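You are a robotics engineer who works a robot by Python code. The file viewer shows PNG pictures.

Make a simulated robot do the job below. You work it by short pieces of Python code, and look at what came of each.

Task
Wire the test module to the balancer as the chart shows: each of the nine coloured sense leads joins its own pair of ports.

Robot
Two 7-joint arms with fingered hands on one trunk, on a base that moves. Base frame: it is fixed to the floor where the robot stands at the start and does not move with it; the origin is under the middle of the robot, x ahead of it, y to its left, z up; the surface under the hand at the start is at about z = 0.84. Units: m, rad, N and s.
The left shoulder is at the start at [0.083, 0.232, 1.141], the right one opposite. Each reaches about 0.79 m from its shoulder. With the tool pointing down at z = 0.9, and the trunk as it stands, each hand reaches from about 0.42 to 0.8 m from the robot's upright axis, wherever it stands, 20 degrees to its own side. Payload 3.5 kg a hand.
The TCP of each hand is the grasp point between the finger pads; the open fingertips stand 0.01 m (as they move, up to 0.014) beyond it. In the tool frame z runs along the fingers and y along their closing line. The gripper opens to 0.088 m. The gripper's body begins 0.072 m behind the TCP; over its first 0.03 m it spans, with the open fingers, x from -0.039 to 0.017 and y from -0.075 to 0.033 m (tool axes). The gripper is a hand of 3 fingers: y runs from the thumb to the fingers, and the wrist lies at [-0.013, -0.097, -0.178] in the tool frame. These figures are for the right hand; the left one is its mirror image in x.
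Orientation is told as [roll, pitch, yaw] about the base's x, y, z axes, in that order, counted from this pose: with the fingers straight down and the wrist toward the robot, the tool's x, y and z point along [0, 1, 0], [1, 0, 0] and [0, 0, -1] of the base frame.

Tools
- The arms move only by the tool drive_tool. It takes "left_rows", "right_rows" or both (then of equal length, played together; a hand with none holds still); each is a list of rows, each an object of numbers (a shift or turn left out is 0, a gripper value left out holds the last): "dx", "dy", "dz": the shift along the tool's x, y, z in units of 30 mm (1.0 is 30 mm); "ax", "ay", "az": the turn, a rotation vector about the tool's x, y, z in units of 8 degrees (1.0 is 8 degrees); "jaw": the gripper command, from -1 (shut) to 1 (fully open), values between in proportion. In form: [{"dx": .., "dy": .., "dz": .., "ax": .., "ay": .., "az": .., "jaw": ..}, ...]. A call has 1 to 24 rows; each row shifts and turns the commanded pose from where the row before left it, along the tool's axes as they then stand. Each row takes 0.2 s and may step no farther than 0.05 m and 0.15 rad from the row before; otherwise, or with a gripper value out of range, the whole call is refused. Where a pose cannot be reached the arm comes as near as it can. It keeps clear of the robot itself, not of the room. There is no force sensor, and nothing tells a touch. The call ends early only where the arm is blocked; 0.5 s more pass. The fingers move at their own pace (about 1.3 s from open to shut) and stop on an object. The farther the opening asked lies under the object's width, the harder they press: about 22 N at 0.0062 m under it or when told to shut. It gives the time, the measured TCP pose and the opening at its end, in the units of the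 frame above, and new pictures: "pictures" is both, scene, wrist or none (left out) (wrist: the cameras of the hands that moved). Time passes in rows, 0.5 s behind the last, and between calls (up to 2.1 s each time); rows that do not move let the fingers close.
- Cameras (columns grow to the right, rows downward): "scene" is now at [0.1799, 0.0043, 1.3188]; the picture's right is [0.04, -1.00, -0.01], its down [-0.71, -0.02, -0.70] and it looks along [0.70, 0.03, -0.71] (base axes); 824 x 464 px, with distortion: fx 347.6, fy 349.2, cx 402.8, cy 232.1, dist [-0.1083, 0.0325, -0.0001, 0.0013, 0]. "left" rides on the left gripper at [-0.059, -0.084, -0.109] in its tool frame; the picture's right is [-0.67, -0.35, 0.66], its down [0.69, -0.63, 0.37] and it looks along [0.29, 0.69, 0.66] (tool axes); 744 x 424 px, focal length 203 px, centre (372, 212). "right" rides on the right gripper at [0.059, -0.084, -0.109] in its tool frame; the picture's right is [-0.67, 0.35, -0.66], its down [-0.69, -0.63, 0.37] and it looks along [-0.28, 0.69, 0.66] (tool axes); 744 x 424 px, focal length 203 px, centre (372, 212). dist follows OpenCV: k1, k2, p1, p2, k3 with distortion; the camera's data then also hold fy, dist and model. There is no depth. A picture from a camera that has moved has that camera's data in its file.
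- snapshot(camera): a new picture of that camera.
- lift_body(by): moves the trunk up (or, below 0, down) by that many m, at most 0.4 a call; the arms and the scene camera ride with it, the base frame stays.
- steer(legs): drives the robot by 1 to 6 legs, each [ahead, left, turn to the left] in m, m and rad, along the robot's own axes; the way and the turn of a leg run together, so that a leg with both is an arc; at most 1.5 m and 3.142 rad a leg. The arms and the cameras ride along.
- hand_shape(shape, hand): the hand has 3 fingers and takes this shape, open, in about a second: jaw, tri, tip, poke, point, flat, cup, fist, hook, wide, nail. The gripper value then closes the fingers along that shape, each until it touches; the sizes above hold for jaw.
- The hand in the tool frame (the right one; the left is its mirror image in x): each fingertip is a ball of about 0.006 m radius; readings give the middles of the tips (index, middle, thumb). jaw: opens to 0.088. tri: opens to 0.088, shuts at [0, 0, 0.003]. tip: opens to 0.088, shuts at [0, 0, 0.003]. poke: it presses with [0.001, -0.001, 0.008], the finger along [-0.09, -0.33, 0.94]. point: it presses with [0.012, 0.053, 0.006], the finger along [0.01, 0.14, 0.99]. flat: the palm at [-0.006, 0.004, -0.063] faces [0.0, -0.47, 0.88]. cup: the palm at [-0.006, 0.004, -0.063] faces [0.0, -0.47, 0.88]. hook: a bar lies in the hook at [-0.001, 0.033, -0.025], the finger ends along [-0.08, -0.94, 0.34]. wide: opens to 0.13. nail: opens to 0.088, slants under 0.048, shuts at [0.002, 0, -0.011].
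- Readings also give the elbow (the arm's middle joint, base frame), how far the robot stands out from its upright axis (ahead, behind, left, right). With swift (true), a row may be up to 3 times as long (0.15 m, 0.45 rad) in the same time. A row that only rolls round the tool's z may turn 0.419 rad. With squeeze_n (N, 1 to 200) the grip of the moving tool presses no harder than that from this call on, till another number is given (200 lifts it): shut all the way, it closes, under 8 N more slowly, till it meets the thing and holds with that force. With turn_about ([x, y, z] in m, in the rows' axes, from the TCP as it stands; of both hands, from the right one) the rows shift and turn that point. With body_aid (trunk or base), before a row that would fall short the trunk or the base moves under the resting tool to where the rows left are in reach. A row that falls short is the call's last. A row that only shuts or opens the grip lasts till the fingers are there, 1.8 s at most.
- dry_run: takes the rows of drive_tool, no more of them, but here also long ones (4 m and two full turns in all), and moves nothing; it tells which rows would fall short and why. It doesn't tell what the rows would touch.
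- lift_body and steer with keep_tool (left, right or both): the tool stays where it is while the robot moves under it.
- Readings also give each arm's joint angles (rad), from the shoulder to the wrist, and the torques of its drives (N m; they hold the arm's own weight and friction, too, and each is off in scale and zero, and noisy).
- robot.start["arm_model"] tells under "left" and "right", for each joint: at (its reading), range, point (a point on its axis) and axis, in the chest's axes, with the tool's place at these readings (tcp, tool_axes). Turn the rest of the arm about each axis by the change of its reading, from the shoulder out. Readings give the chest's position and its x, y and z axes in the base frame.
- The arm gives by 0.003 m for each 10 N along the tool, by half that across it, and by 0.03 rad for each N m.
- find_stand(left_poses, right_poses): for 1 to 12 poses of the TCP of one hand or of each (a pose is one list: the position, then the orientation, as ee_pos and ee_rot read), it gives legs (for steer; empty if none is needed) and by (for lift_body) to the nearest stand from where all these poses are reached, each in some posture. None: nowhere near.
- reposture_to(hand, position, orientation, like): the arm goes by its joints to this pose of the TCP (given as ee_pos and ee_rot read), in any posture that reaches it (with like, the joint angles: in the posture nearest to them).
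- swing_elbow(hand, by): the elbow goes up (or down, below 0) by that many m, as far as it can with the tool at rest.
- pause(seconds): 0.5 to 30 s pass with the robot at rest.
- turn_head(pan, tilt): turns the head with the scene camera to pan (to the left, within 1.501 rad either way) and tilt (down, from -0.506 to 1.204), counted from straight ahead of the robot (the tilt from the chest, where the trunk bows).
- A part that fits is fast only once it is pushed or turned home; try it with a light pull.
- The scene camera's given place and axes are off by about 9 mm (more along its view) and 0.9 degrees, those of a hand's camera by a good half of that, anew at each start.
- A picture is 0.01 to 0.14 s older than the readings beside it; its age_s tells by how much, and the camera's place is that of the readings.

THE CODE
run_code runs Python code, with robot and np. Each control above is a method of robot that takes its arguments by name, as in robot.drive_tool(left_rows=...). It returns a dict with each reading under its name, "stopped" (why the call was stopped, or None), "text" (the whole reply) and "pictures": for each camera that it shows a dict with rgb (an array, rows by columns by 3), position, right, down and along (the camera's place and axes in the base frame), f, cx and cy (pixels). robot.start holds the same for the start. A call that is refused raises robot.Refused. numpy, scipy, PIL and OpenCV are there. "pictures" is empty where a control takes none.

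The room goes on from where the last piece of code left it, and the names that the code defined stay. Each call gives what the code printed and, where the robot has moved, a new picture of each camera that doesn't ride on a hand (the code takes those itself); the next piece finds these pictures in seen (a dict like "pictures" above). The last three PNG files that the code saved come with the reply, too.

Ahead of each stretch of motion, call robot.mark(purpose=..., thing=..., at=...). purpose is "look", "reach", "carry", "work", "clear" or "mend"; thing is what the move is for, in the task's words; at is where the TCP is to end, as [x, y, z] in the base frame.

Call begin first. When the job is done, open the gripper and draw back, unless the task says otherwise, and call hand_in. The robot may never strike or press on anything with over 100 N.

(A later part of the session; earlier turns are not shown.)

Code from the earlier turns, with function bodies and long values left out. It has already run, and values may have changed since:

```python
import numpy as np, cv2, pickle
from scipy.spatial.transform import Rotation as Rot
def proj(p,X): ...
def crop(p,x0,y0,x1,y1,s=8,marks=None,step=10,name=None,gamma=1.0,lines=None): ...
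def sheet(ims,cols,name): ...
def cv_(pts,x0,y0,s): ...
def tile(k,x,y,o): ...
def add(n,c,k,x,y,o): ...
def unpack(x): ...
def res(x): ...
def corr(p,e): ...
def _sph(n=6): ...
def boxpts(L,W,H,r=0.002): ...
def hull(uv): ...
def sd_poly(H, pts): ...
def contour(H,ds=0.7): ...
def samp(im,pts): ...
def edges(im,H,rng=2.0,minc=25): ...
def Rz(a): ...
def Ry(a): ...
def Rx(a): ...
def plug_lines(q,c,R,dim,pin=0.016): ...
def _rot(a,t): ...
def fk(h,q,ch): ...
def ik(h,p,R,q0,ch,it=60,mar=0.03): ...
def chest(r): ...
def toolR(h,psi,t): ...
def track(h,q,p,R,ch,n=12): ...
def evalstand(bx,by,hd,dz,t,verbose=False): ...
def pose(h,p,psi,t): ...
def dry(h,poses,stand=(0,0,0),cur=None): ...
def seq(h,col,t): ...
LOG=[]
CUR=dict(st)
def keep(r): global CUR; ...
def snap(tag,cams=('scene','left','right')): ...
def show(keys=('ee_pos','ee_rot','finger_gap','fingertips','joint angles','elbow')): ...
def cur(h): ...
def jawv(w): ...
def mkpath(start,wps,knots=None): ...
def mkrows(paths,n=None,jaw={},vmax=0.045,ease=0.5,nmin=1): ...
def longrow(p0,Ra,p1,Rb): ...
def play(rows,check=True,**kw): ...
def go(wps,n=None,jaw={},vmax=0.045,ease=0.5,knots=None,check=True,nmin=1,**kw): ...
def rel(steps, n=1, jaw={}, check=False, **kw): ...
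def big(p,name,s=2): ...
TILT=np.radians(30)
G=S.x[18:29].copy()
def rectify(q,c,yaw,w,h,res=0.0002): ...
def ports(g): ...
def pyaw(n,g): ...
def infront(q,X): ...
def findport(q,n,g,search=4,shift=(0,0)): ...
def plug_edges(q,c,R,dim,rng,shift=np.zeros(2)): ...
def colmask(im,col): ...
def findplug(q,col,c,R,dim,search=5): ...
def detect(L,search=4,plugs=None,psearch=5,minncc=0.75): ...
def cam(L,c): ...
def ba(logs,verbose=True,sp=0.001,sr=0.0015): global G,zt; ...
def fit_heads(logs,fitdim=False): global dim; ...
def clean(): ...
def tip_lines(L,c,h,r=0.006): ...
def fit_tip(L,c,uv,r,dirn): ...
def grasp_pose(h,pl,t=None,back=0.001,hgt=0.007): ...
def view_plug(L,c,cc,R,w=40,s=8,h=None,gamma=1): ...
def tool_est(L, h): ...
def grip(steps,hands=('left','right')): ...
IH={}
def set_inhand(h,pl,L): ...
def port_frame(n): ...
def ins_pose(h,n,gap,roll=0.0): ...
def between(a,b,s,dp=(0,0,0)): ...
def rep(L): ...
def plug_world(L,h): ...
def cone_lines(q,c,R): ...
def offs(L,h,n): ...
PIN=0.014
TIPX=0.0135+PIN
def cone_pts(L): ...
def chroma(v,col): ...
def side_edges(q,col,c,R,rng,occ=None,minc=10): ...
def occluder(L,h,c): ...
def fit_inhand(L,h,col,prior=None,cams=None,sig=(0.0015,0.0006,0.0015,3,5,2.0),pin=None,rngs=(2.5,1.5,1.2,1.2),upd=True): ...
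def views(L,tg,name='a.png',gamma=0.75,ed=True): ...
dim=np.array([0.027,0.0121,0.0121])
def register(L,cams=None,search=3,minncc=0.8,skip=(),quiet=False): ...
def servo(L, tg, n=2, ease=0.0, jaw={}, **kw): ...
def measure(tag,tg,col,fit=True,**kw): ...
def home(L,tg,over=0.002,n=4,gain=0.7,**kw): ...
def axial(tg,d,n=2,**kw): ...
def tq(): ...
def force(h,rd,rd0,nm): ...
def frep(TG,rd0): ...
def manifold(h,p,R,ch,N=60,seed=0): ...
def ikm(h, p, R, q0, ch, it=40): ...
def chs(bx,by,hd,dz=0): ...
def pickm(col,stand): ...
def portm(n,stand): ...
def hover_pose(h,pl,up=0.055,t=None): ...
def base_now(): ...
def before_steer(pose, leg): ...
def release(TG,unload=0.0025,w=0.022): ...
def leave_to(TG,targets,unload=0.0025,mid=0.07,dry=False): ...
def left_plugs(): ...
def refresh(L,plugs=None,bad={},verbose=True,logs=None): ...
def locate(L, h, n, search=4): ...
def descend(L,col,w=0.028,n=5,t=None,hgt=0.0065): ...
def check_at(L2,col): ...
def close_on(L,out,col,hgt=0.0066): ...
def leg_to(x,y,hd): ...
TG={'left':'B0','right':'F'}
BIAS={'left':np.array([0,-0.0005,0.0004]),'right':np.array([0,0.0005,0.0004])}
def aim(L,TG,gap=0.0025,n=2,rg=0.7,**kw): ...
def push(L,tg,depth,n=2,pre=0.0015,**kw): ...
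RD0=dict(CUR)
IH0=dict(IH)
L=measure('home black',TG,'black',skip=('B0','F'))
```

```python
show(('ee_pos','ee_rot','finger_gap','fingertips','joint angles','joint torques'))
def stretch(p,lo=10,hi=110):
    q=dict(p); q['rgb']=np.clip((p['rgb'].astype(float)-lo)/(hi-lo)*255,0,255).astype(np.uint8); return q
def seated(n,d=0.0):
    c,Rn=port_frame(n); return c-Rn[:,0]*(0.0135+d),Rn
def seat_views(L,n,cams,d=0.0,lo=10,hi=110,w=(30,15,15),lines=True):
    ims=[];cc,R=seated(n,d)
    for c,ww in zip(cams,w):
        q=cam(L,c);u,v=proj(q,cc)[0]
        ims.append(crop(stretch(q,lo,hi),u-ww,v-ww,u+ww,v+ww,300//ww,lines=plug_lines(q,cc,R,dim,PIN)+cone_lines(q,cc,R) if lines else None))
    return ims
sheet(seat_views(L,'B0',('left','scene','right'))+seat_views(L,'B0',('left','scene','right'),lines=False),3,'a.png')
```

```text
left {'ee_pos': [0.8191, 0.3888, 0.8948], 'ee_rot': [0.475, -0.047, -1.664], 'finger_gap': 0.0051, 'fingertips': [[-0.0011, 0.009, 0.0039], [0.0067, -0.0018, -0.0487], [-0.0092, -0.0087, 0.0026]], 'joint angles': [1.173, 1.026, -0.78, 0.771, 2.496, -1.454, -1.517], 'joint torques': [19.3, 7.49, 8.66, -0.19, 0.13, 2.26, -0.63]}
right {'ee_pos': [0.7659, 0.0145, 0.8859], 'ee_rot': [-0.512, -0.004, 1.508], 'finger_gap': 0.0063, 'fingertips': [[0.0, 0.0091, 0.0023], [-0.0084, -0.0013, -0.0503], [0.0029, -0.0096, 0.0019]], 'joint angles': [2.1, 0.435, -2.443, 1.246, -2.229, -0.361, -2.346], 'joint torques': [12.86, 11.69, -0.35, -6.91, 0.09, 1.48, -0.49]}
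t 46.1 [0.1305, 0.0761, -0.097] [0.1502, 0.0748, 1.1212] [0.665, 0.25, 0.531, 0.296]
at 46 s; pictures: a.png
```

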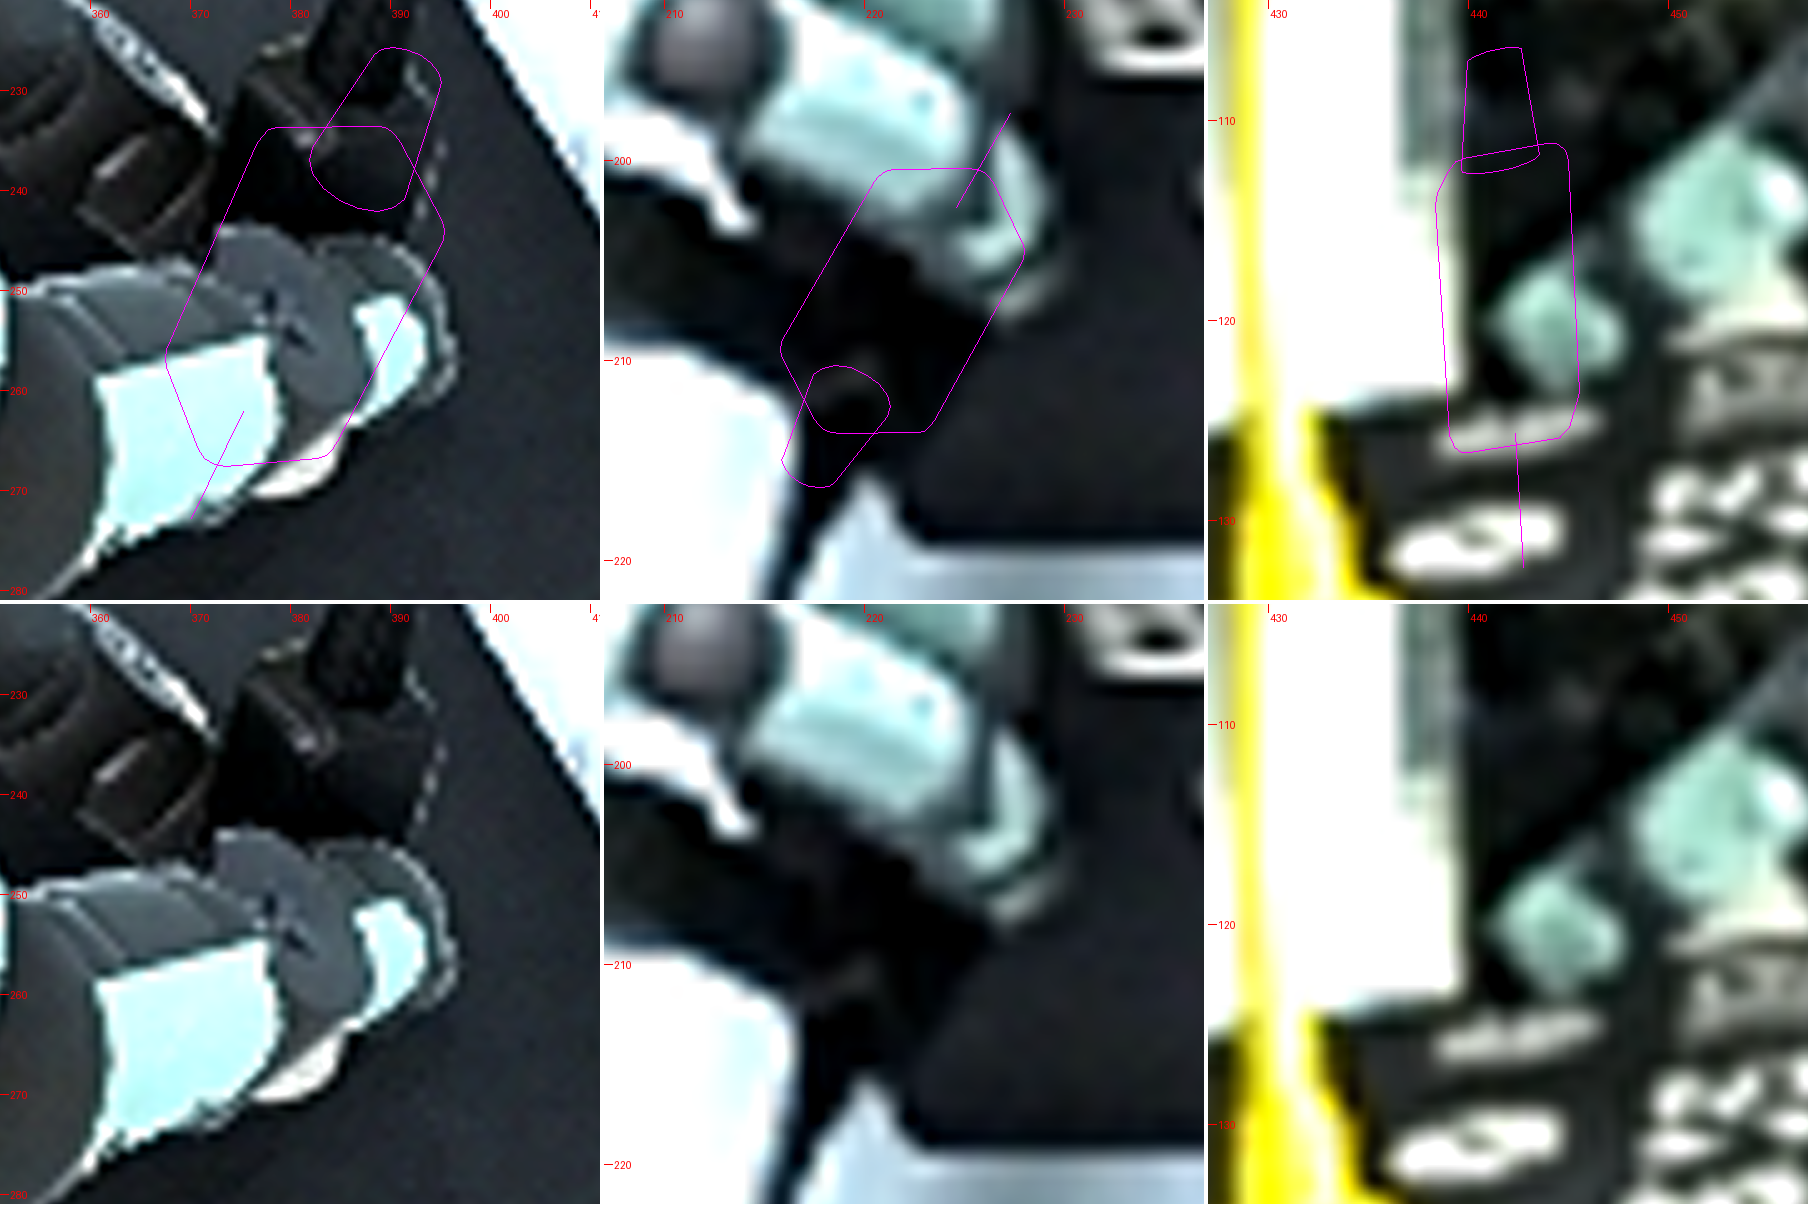

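```python
IH['left']=IH0['left']
robot.mark(purpose='work',thing='ease off the left black plug, light pull on the right one',at=[float(v) for v in cur('left')[0]])
axial(TG,{'left':-0.012,'right':-0.0125},3); frep(TG,RD0)
show(('ee_pos','ee_rot','finger_gap','fingertips'))
L=measure('ease black',TG,'black',skip=('B0','F'))
sheet(seat_views(L,'B0',('left','scene','right'))+seat_views(L,'B0',('left','scene','right'),lines=False),3,'b.png')
```

```text
left F [ 0.9 -0.6 -2.4] tcp [-16.   -0.    4.6] gap 0.0051
right F [-2.5 -1.1 -1.2] tcp [-16.3  -0.8   2.1] gap 0.0057
left {'ee_pos': [0.8167, 0.3902, 0.8932], 'ee_rot': [0.479, -0.047, -1.659], 'finger_gap': 0.0051, 'fingertips': [[-0.0011, 0.009, 0.0039], [0.0067, -0.0018, -0.0487], [-0.007, -0.0105, 0.0022]]}
right {'ee_pos': [0.7621, 0.0142, 0.8847], 'ee_rot': [-0.516, -0.004, 1.501], 'finger_gap': 0.0057, 'fingertips': [[0.0008, 0.009, 0.0042], [-0.0084, -0.0013, -0.0503], [0.0004, -0.0101, 0.0021]]}
t 47.2 [0.1327, 0.0748, -0.093] [0.1591, 0.075, 1.1198] [0.662, 0.25, 0.537, 0.297]
 reg scene [-0.  -0.1  0.1  0.1  0.   0. ] B1:0.0 B2:0.0 B3:0.0 B5:0.0 B6:0.0 B7:0.0 B8:0.0
 reg left [-0.7 -0.4  0.   0.3  0.3  0.7] B2:0.4 B3:0.0 B6:0.0 B7:0.1 B8:0.0 C:0.5
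 reg right [ 0.  -0.2  1.5 -0.9 -0.4  0.1] B1:0.1 B5:0.1 B6:0.1 B:0.2 G:0.0
left fit d(mm) [ 0.01 -0.65 -1.42] roll,pitch-down,yaw [ 0.3 -2.4  1.8] tip sd [0.79 0.55] {'scene': [6, 6], 'left': [57, 13], 'right': [40, 9]}
left B0 tip (in,left,up) mm [13.51 -0.03  1.09] yaw,pitch-up deg [1.72 1.84]
right fit d(mm) [0.15 0.33 0.68] roll,pitch-down,yaw [-0.  -0.1  0.4] tip sd [0.61 0.37] {'scene': [17, 4], 'left': [36, 14], 'right': [76, 25]}
right F tip (in,left,up) mm [13.59  0.34  0.18] yaw,pitch-up deg [1.15 1.22]
at 47 s; pictures: scene, a.png, b.png
```

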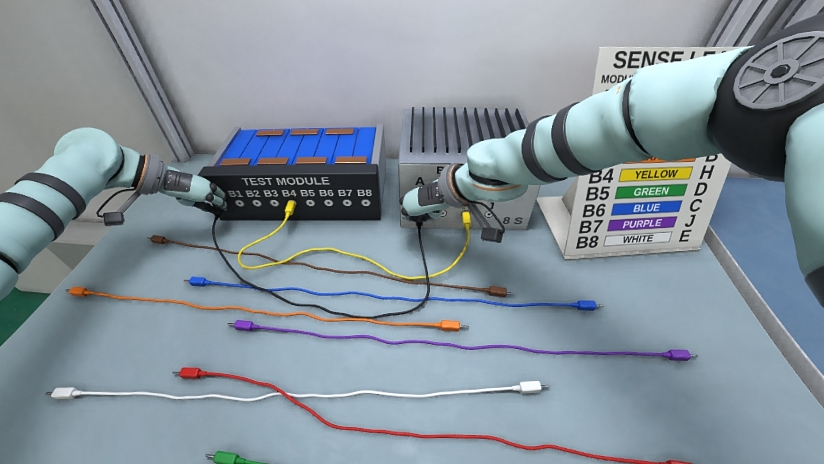

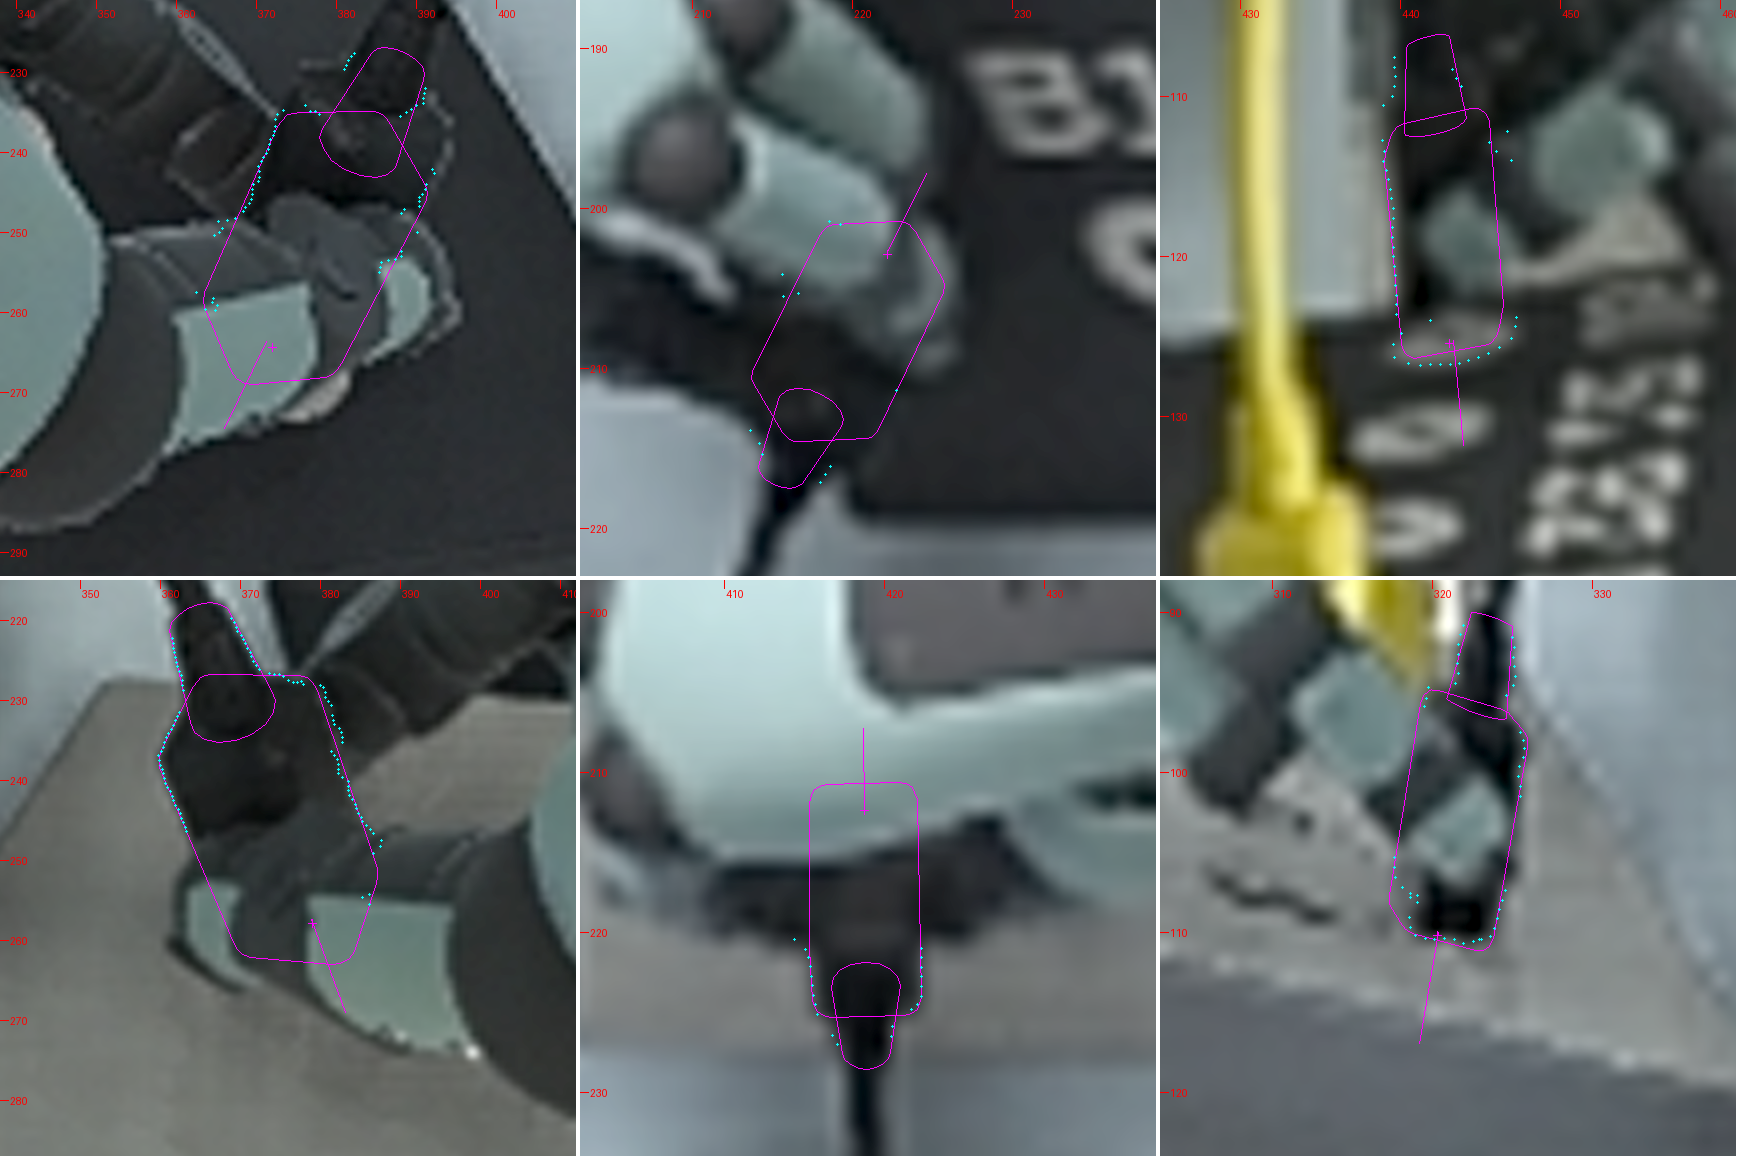

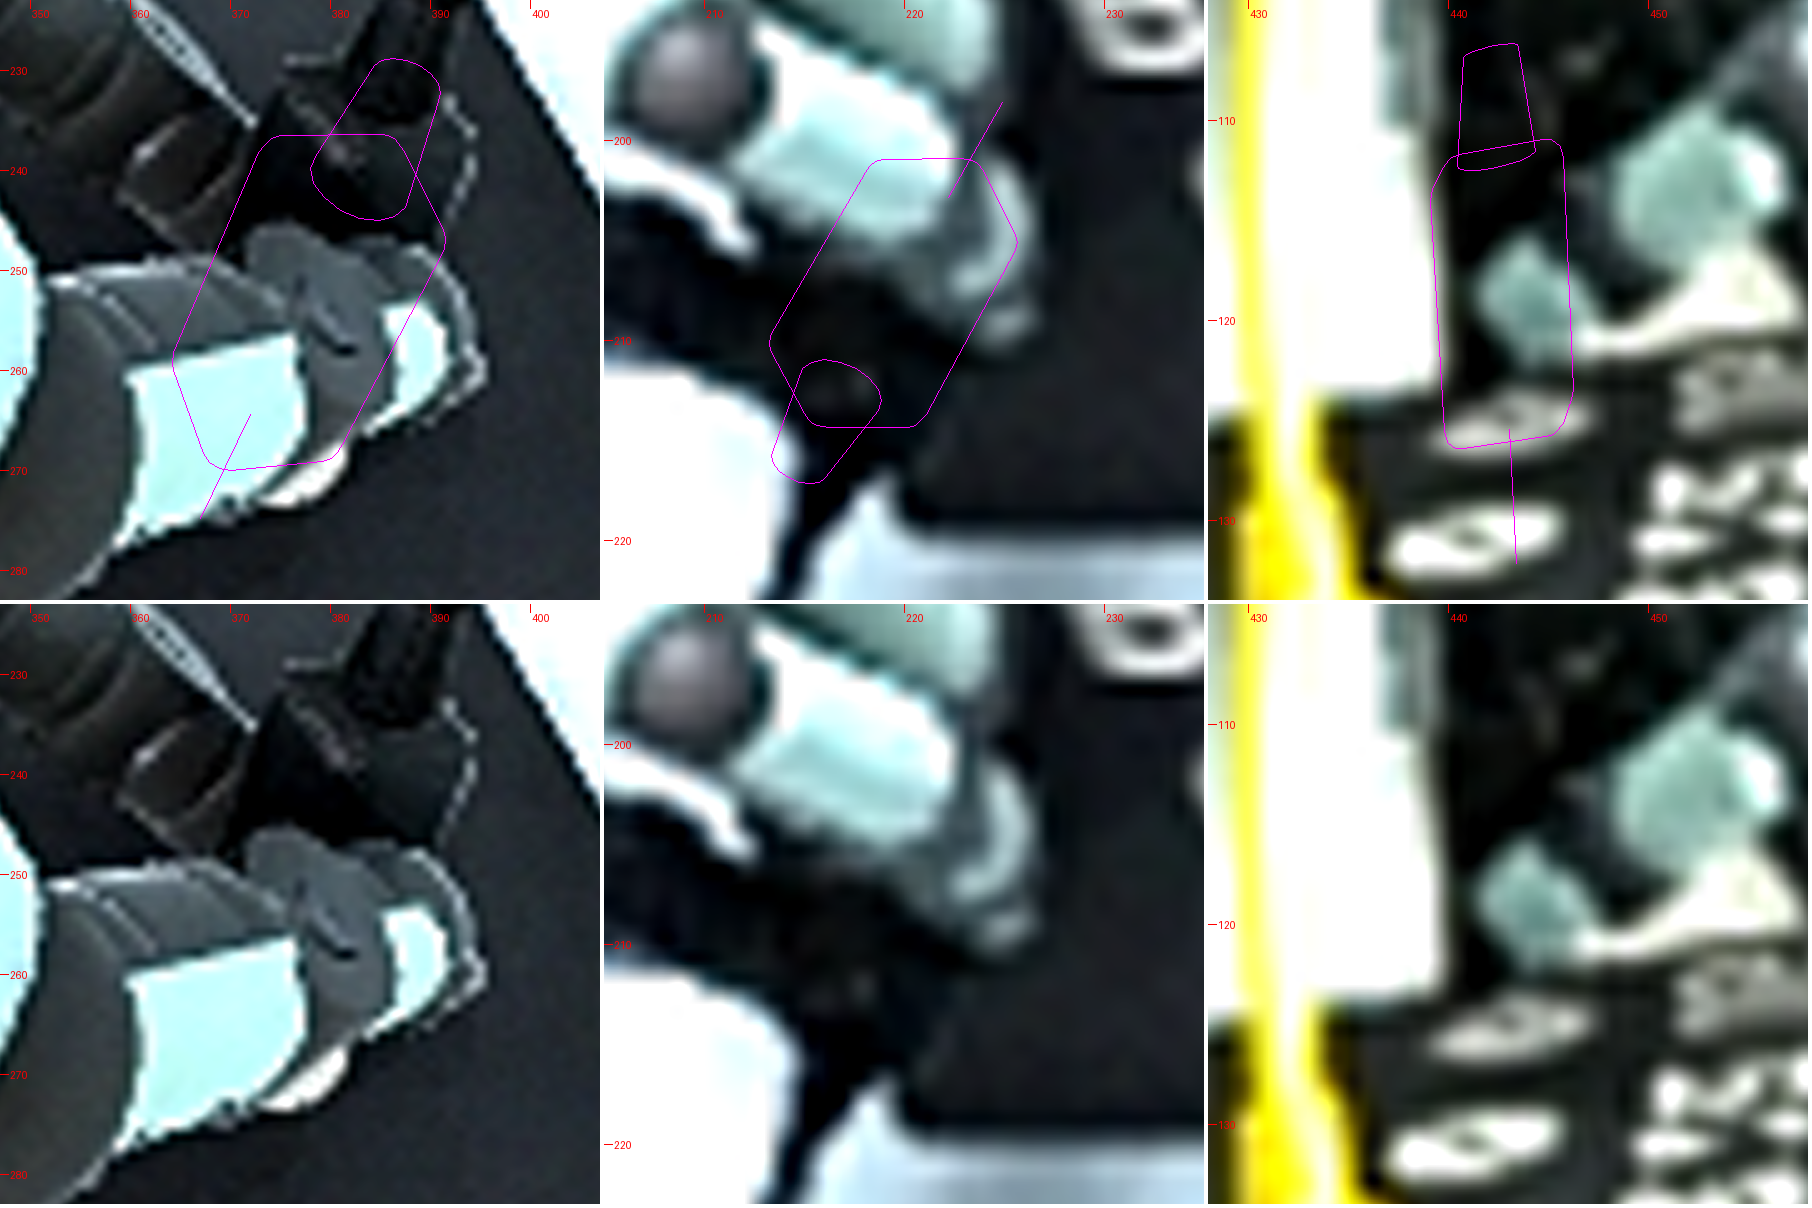

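```python
robot.mark(purpose='mend',thing='black plug at B0, not yet home',at=[float(v) for v in cur('left')[0]])
def axis_pose(h,n,short,back=0.001):
    cc,Rn=seated(n,short); R=toolR(h,pyaw(n,G),TILT); return cc-Rn[:,0]*back+[0,0,0.0003]-R@[0,0,0.003],R
tgt=axis_pose('left','B0',0.005)
rows=mkrows({'left':mkpath(tool_est(L,'left'),[tgt])},2,{},0.045,0)
rows['left_rows']=[dict(jaw=jawv(0.024))]+rows['left_rows']
play(rows,False); show(('ee_pos','ee_rot','finger_gap','fingertips'))
snap('open black'); L=LOG[-1]; register(L,skip=('B0','F'))
sheet(seat_views(L,'B0',('left','scene','right'),0.005)+seat_views(L,'B0',('left','scene','right'),0.005,lines=False),3,'b.png')
```

```text
left {'ee_pos': [0.8098, 0.3912, 0.8907], 'ee_rot': [0.523, 0.001, -1.658], 'finger_gap': 0.0261, 'fingertips': [[-0.0003, 0.018, 0.003], [0.0074, -0.0033, -0.0392], [0.0001, -0.0188, 0.0019]]}
right {'ee_pos': [0.7618, 0.0141, 0.8846], 'ee_rot': [-0.516, -0.002, 1.499], 'finger_gap': 0.0059, 'fingertips': [[0.0008, 0.009, 0.0042], [-0.0084, -0.0013, -0.0503], [-0.0009, -0.0099, 0.002]]}
t 49.7 [0.1323, 0.0748, -0.093] [0.159, 0.0751, 1.1198] [0.657, 0.25, 0.541, 0.297]
 reg scene [-0.  -0.2  0.2  0.1  0.1 -0.3] B1:0.0 B2:0.0 B3:0.1 B5:0.0 B6:0.0 B7:0.0 B8:0.0
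 reg left [-0.6  1.1  0.1 -0.3  0.4  0.5] B3:0.3 B6:0.0 B7:0.1 B8:0.1
 reg right [-0.1 -0.2  1.2 -0.1  0.4  0.2] B1:0.0 B5:0.0 B6:0.0 B:0.2 G:0.0
at 50 s; pictures: scene, b.png
```

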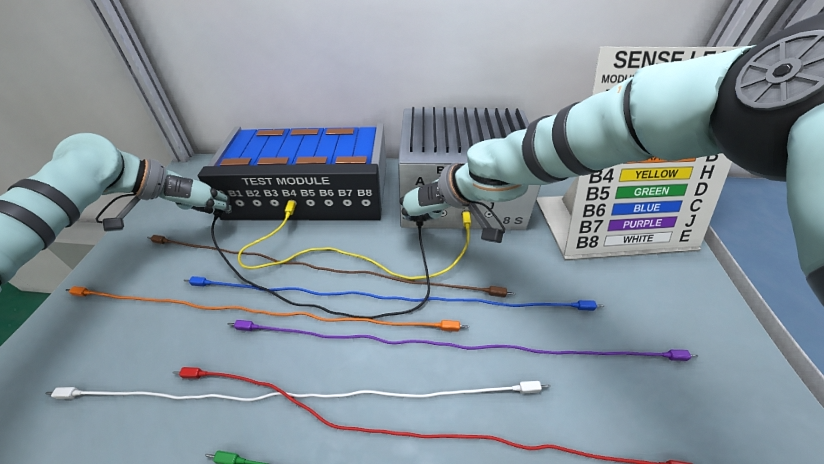

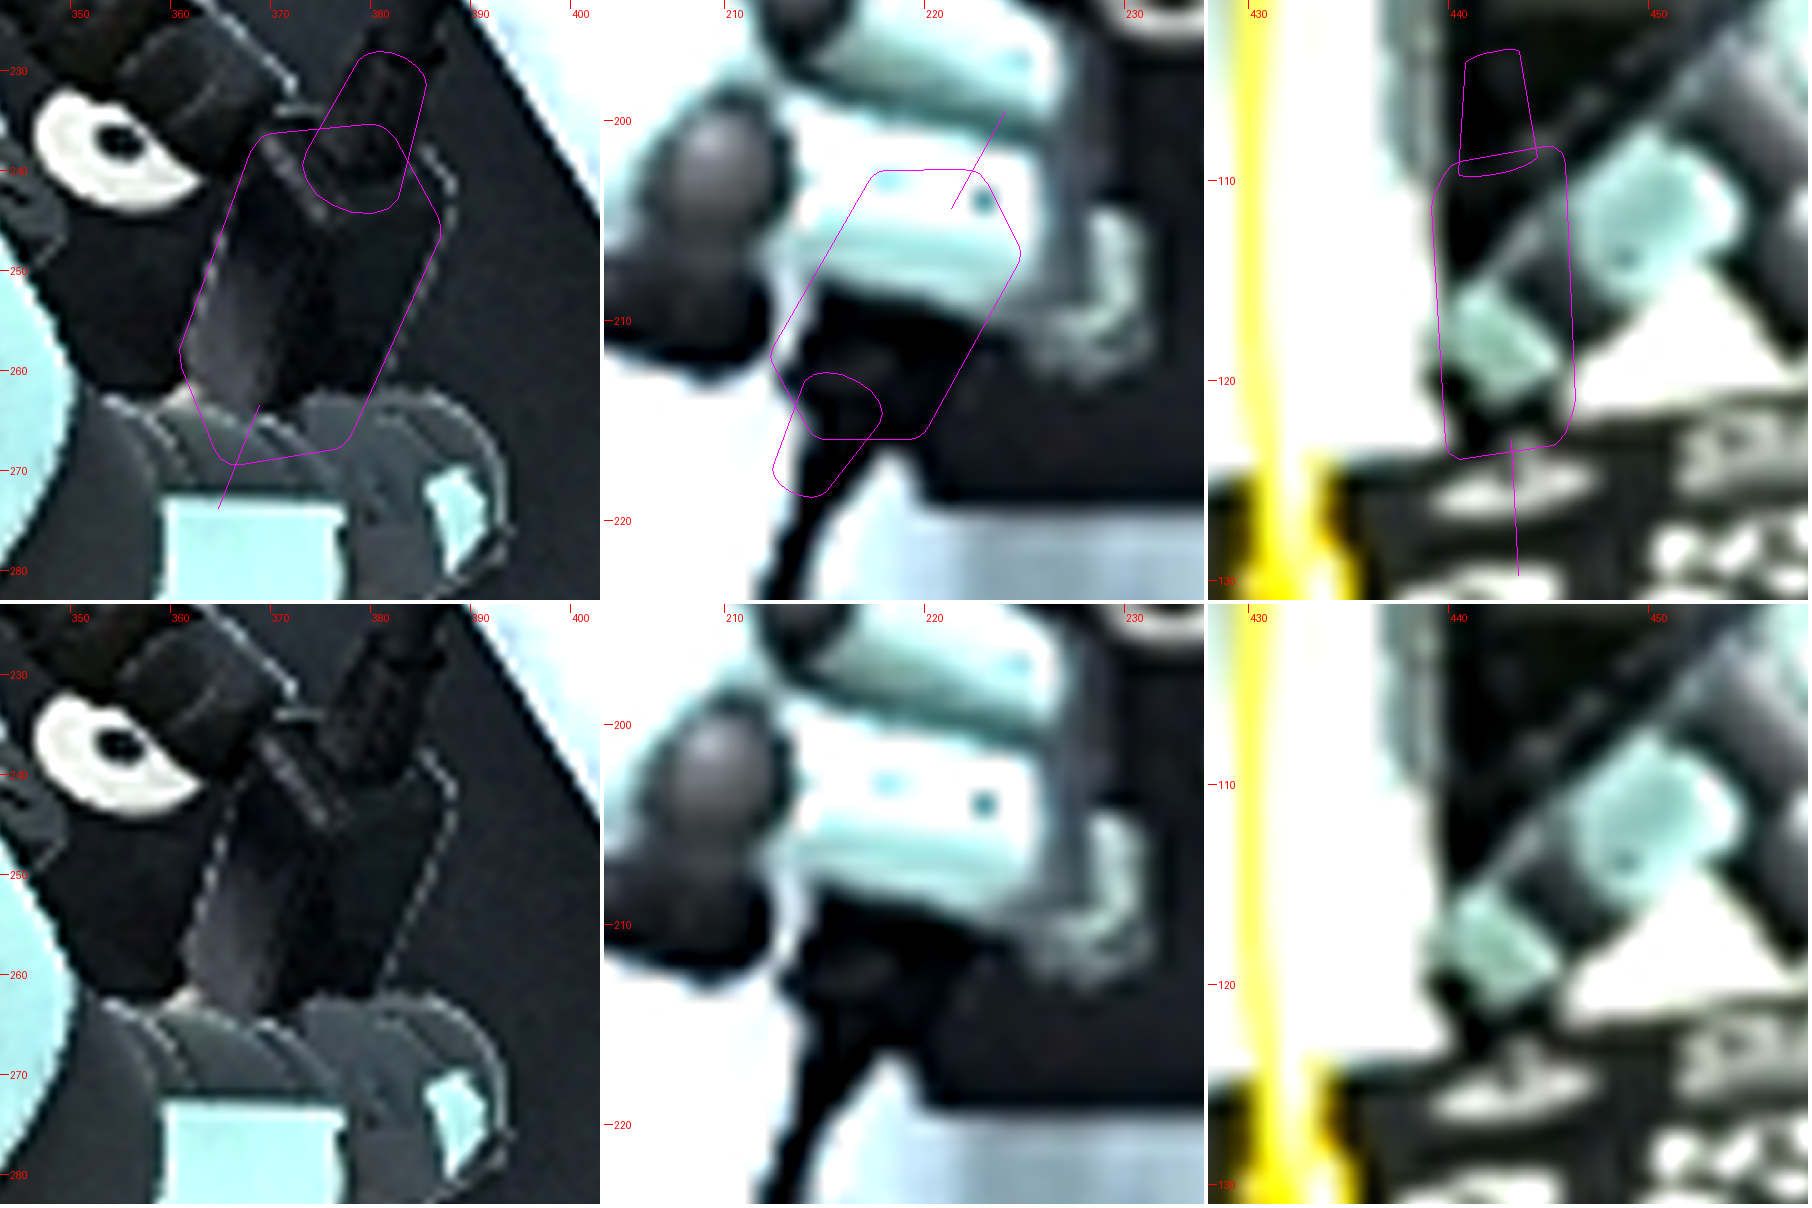

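```python
def pvec(h,nm,d):
    return dict(zip(('dx','dy','dz'),map(float,cur(h)[1].T@(port_frame(nm)[1]@np.array(d,float))/0.03)))
play({'left_rows':[dict(jaw=-1.0),dict(),dict()]},False); frep({'left':'B0'},RD0); print(CUR['left_fingertips'])
RD1=dict(CUR)
play({'left_rows':[pvec('left','B0',[0.003,0.0004,-0.0004])]*3},False); frep({'left':'B0'},RD1); print(CUR['left_fingertips'])
snap('repush black'); L=LOG[-1]; register(L,skip=('B0','F'))
sheet(seat_views(L,'B0',('left','scene','right'),0.0)+seat_views(L,'B0',('left','scene','right'),0.0,lines=False),3,'b.png')
```

```text
left F [ 0.3 -2.5 -0.5] tcp [-22.7   0.3   2.2] gap 0.0102
[[-0.0004, 0.0105, 0.0027], [0.0077, -0.0028, -0.0458], [-0.0003, -0.0084, 0.002]]
left F [ 8.1  2.9 -1.3] tcp [-15.3   1.3   1.9] gap 0.0104
[[-0.0004, 0.0105, 0.0027], [0.0078, -0.0023, -0.0487], [-0.0022, -0.0092, 0.0021]]
 reg scene [ 0.  -0.1  0.1  0.1  0.1 -0.3] B1:0.0 B2:0.0 B3:0.0 B5:0.0 B6:0.0 B7:0.0 B8:0.0
 reg left [-0.  -0.4 -0.   0.4  0.7  0.8] B3:0.2 B6:0.1 B7:0.0 B8:0.1
 reg right [ 0.1 -0.1  0.2 -0.   0.4  0.1] B1:0.0 B5:0.0 B6:0.0 B:0.3 G:0.1
at 53 s; pictures: scene, b.png
```

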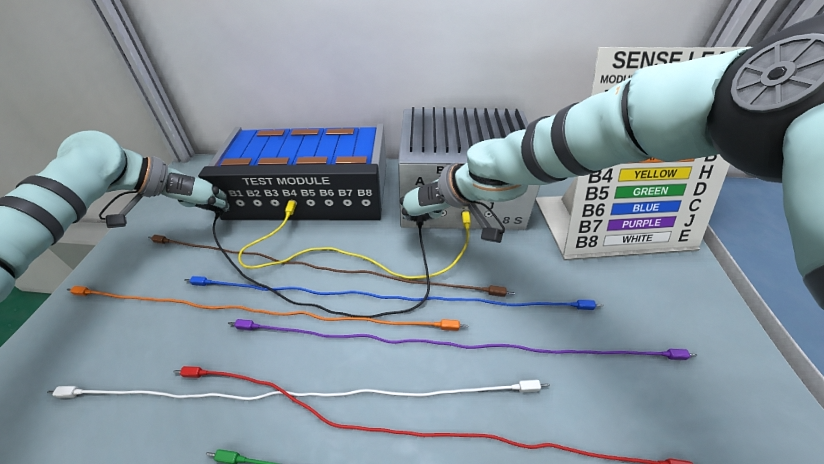

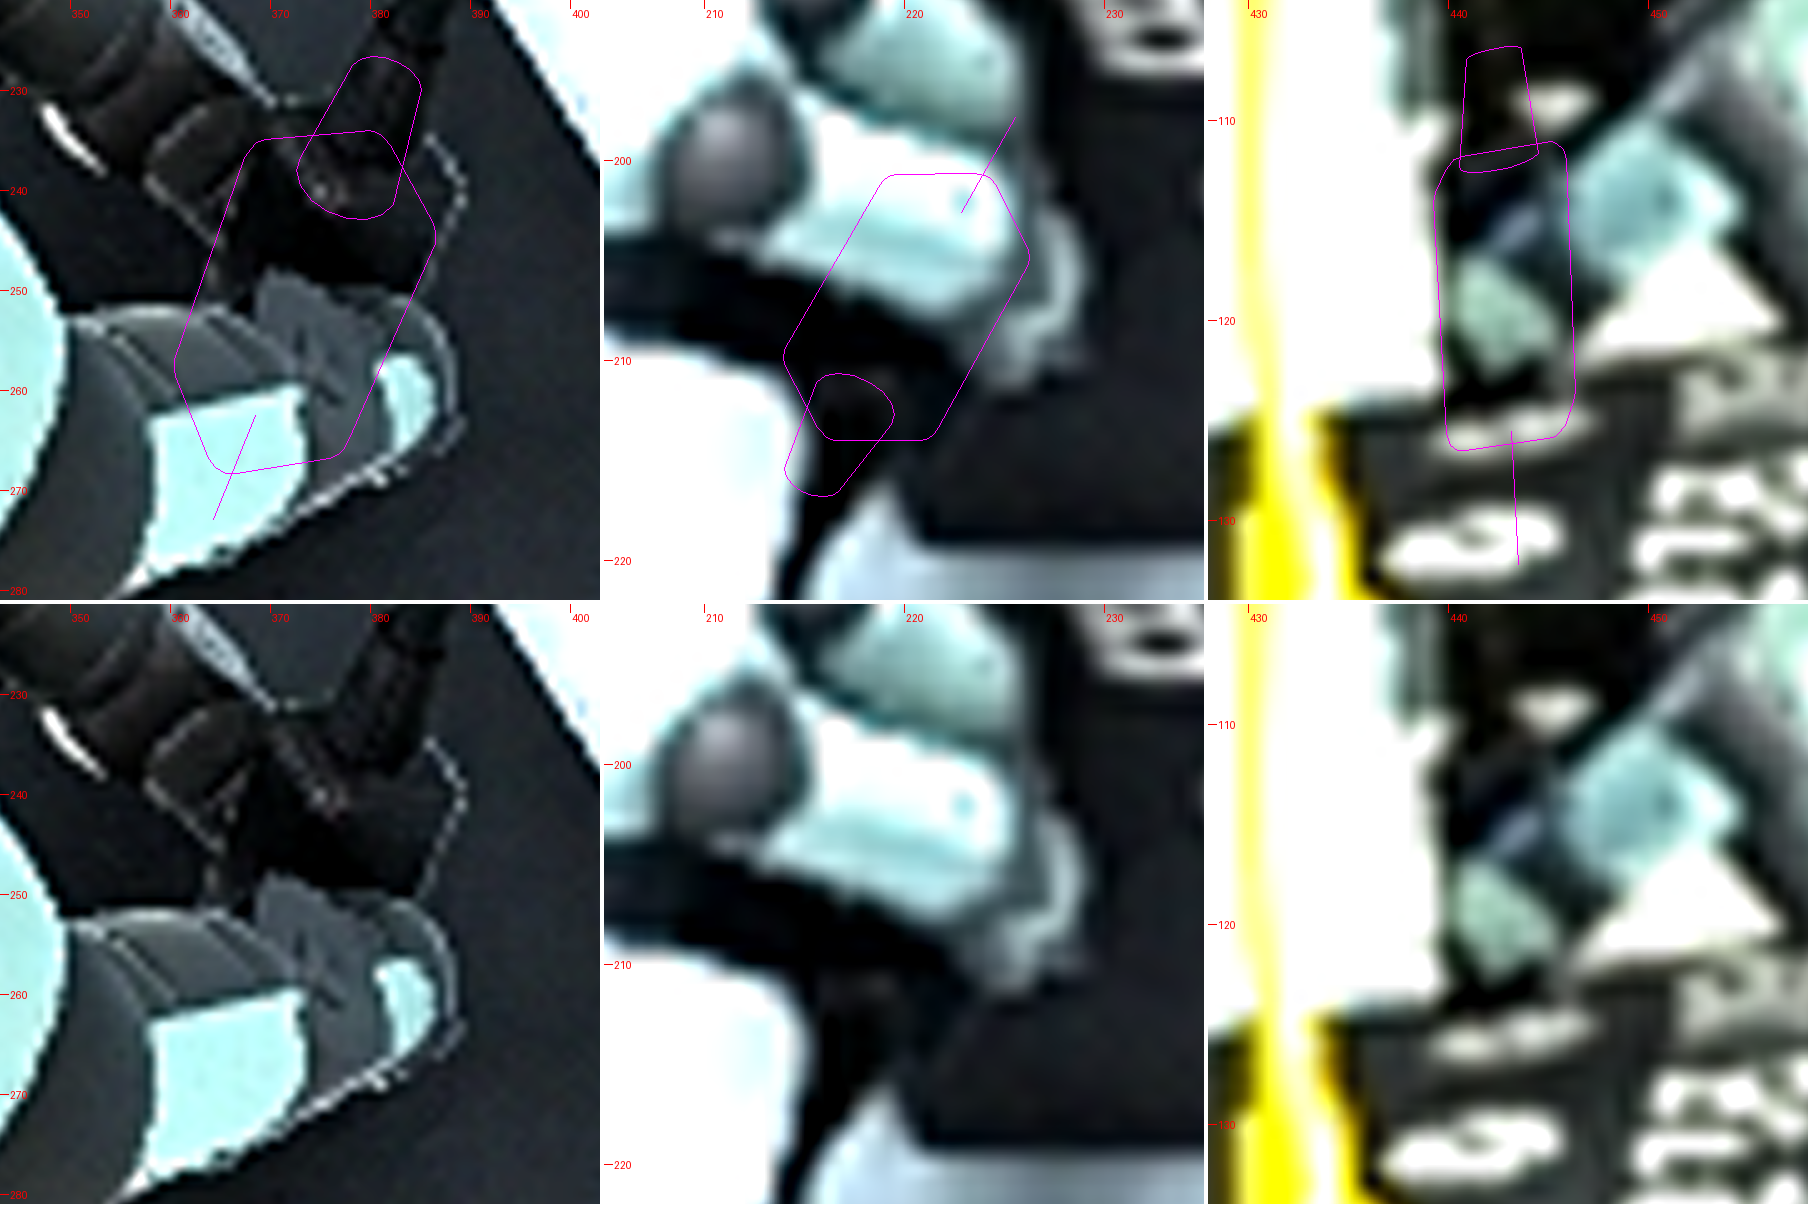

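```python
play({'left_rows':[pvec('left','B0',[0.0025,0.0004,-0.0002])]*2},False); frep({'left':'B0'},RD1); print(CUR['left_fingertips'])
snap('repush2 black'); L=LOG[-1]; register(L,skip=('B0','F'))
sheet(seat_views(L,'B0',('left','scene','right'),0.0)+seat_views(L,'B0',('left','scene','right'),0.0,lines=False),3,'b.png')
```

```text
left F [10.7  3.  -0.6] tcp [-11.7   0.8   3.4] gap 0.0105
[[-0.0004, 0.0105, 0.0027], [0.0078, -0.0023, -0.0487], [-0.0015, -0.0077, 0.0011]]
 reg scene [ 0.  -0.2  0.2  0.1  0.2 -0.4] B1:0.0 B2:0.0 B3:0.1 B5:0.0 B6:0.0 B7:0.0 B8:0.0
 reg left [ 1.  -0.3 -0.   0.4  0.8  0.6] B3:0.1 B6:0.0 B7:0.0 B8:0.1
 reg right [ 0.1 -0.1  0.4 -0.2  0.1  0. ] B1:0.1 B5:0.0 B6:0.0 B:0.1 G:0.1
at 54 s; pictures: scene, b.png
```

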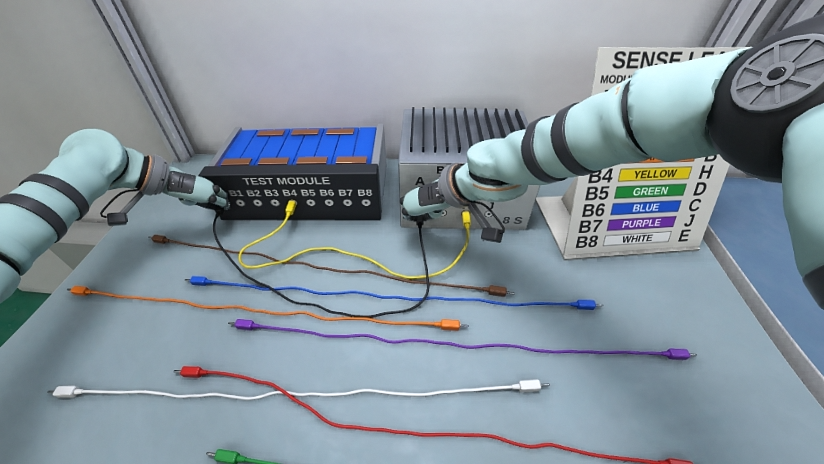

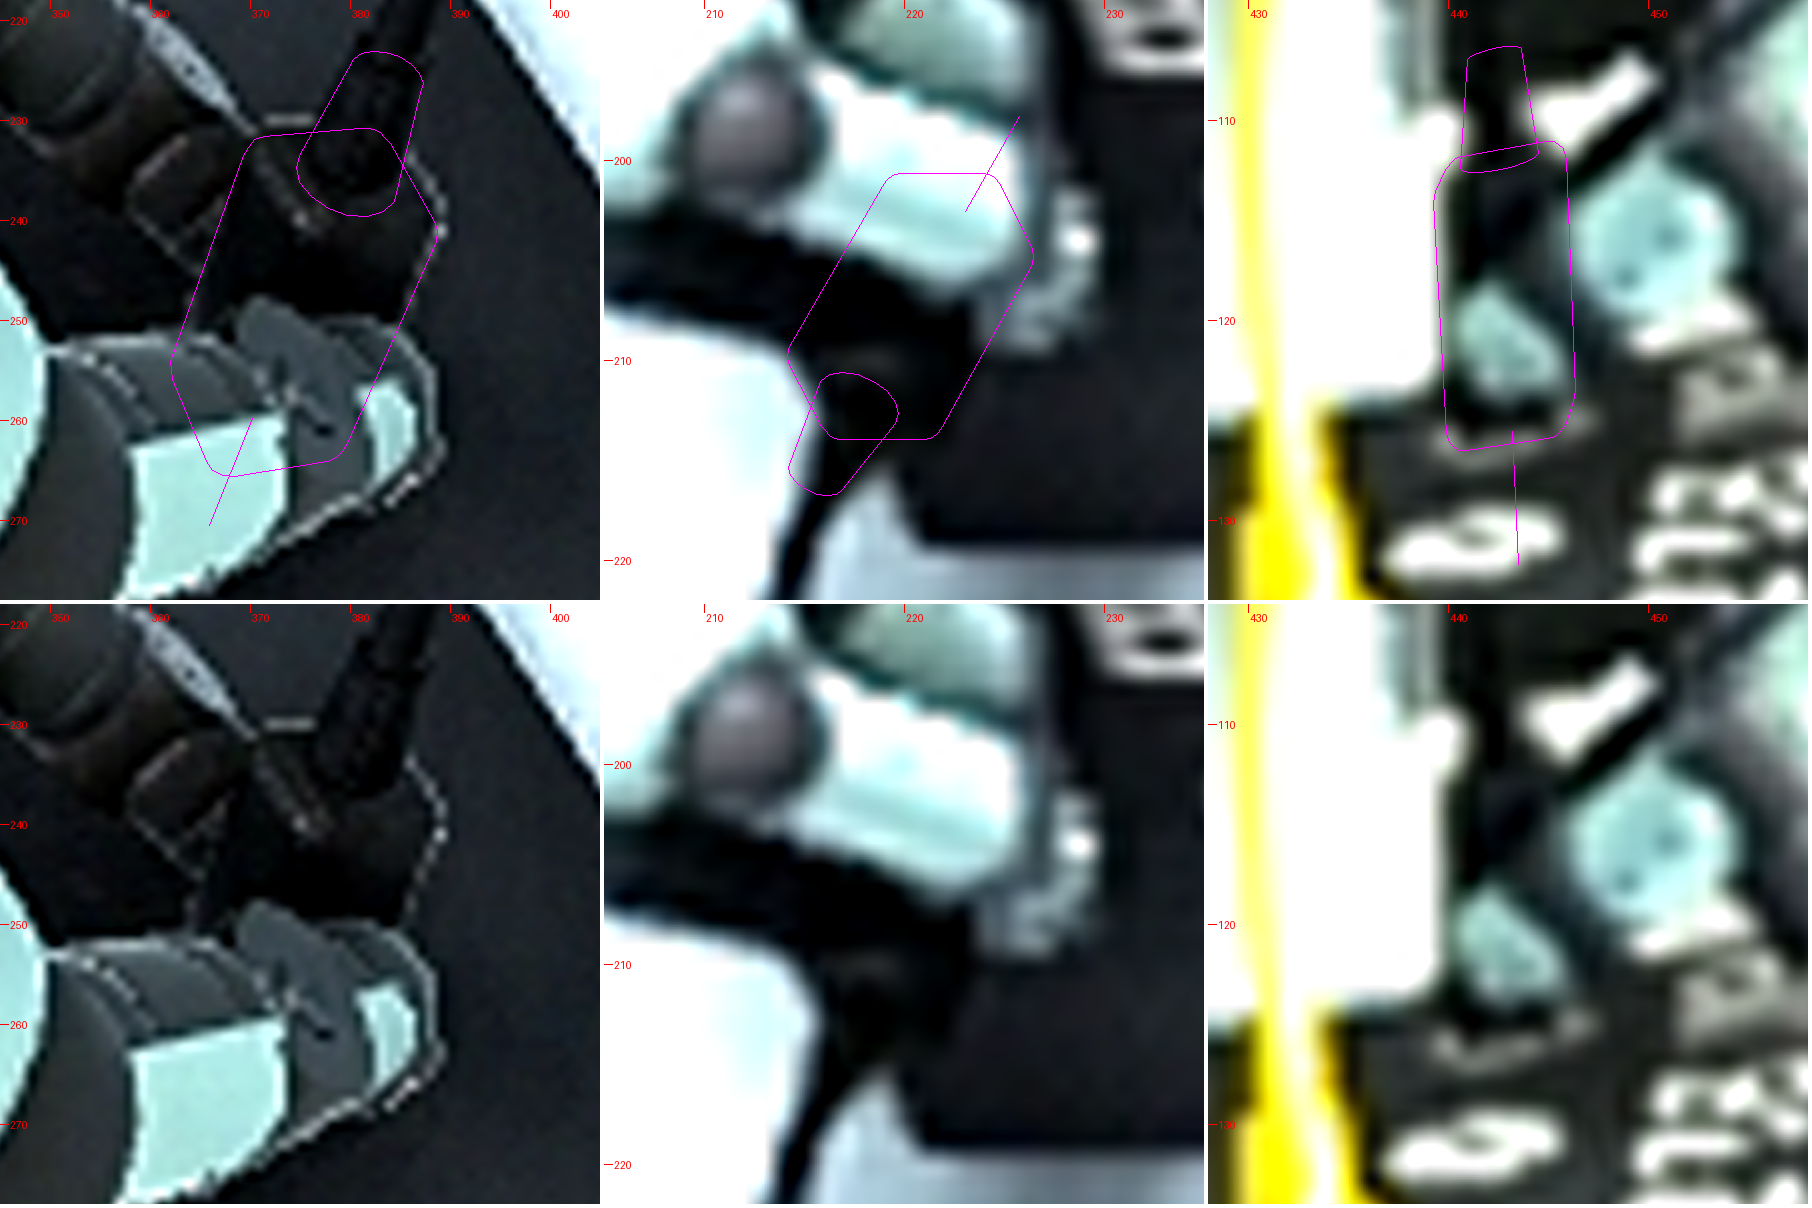

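```python
play({'left_rows':[pvec('left','B0',[0.0025,0.0003,-0.0003])]},False); frep({'left':'B0'},RD1); print(CUR['left_fingertips'])
snap('repush3 black'); L=LOG[-1]; register(L,skip=('B0','F'),quiet=True); ims=seat_views(L,'B0',('left','scene','right'),0.0)
robot.mark(purpose='work',thing='light pull on the black plug at B0',at=[float(v) for v in cur('left')[0]])
play({'left_rows':[pvec('left','B0',[-0.0042,-0.0005,0.0005])]*3},False); frep({'left':'B0'},RD1); print(CUR['left_fingertips'])
snap('pull black'); L=LOG[-1]; register(L,skip=('B0','F'),quiet=True)
sheet(ims+seat_views(L,'B0',('left','scene','right'),0.0),3,'b.png')
```

```text
left F [13.1  3.7 -3. ] tcp [-11.7   2.5   2.4] gap 0.0105
[[-0.0026, 0.0118, 0.0035], [0.0078, -0.0023, -0.0487], [-0.0029, -0.0083, 0.0014]]
left F [-4.2 -1.6 -2.9] tcp [-15.8  -0.    1.6] gap 0.0096
[[-0.0013, 0.0104, 0.0036], [0.0078, -0.0023, -0.0487], [-0.0007, -0.0087, 0.0022]]
at 55 s; pictures: scene, b.png
```

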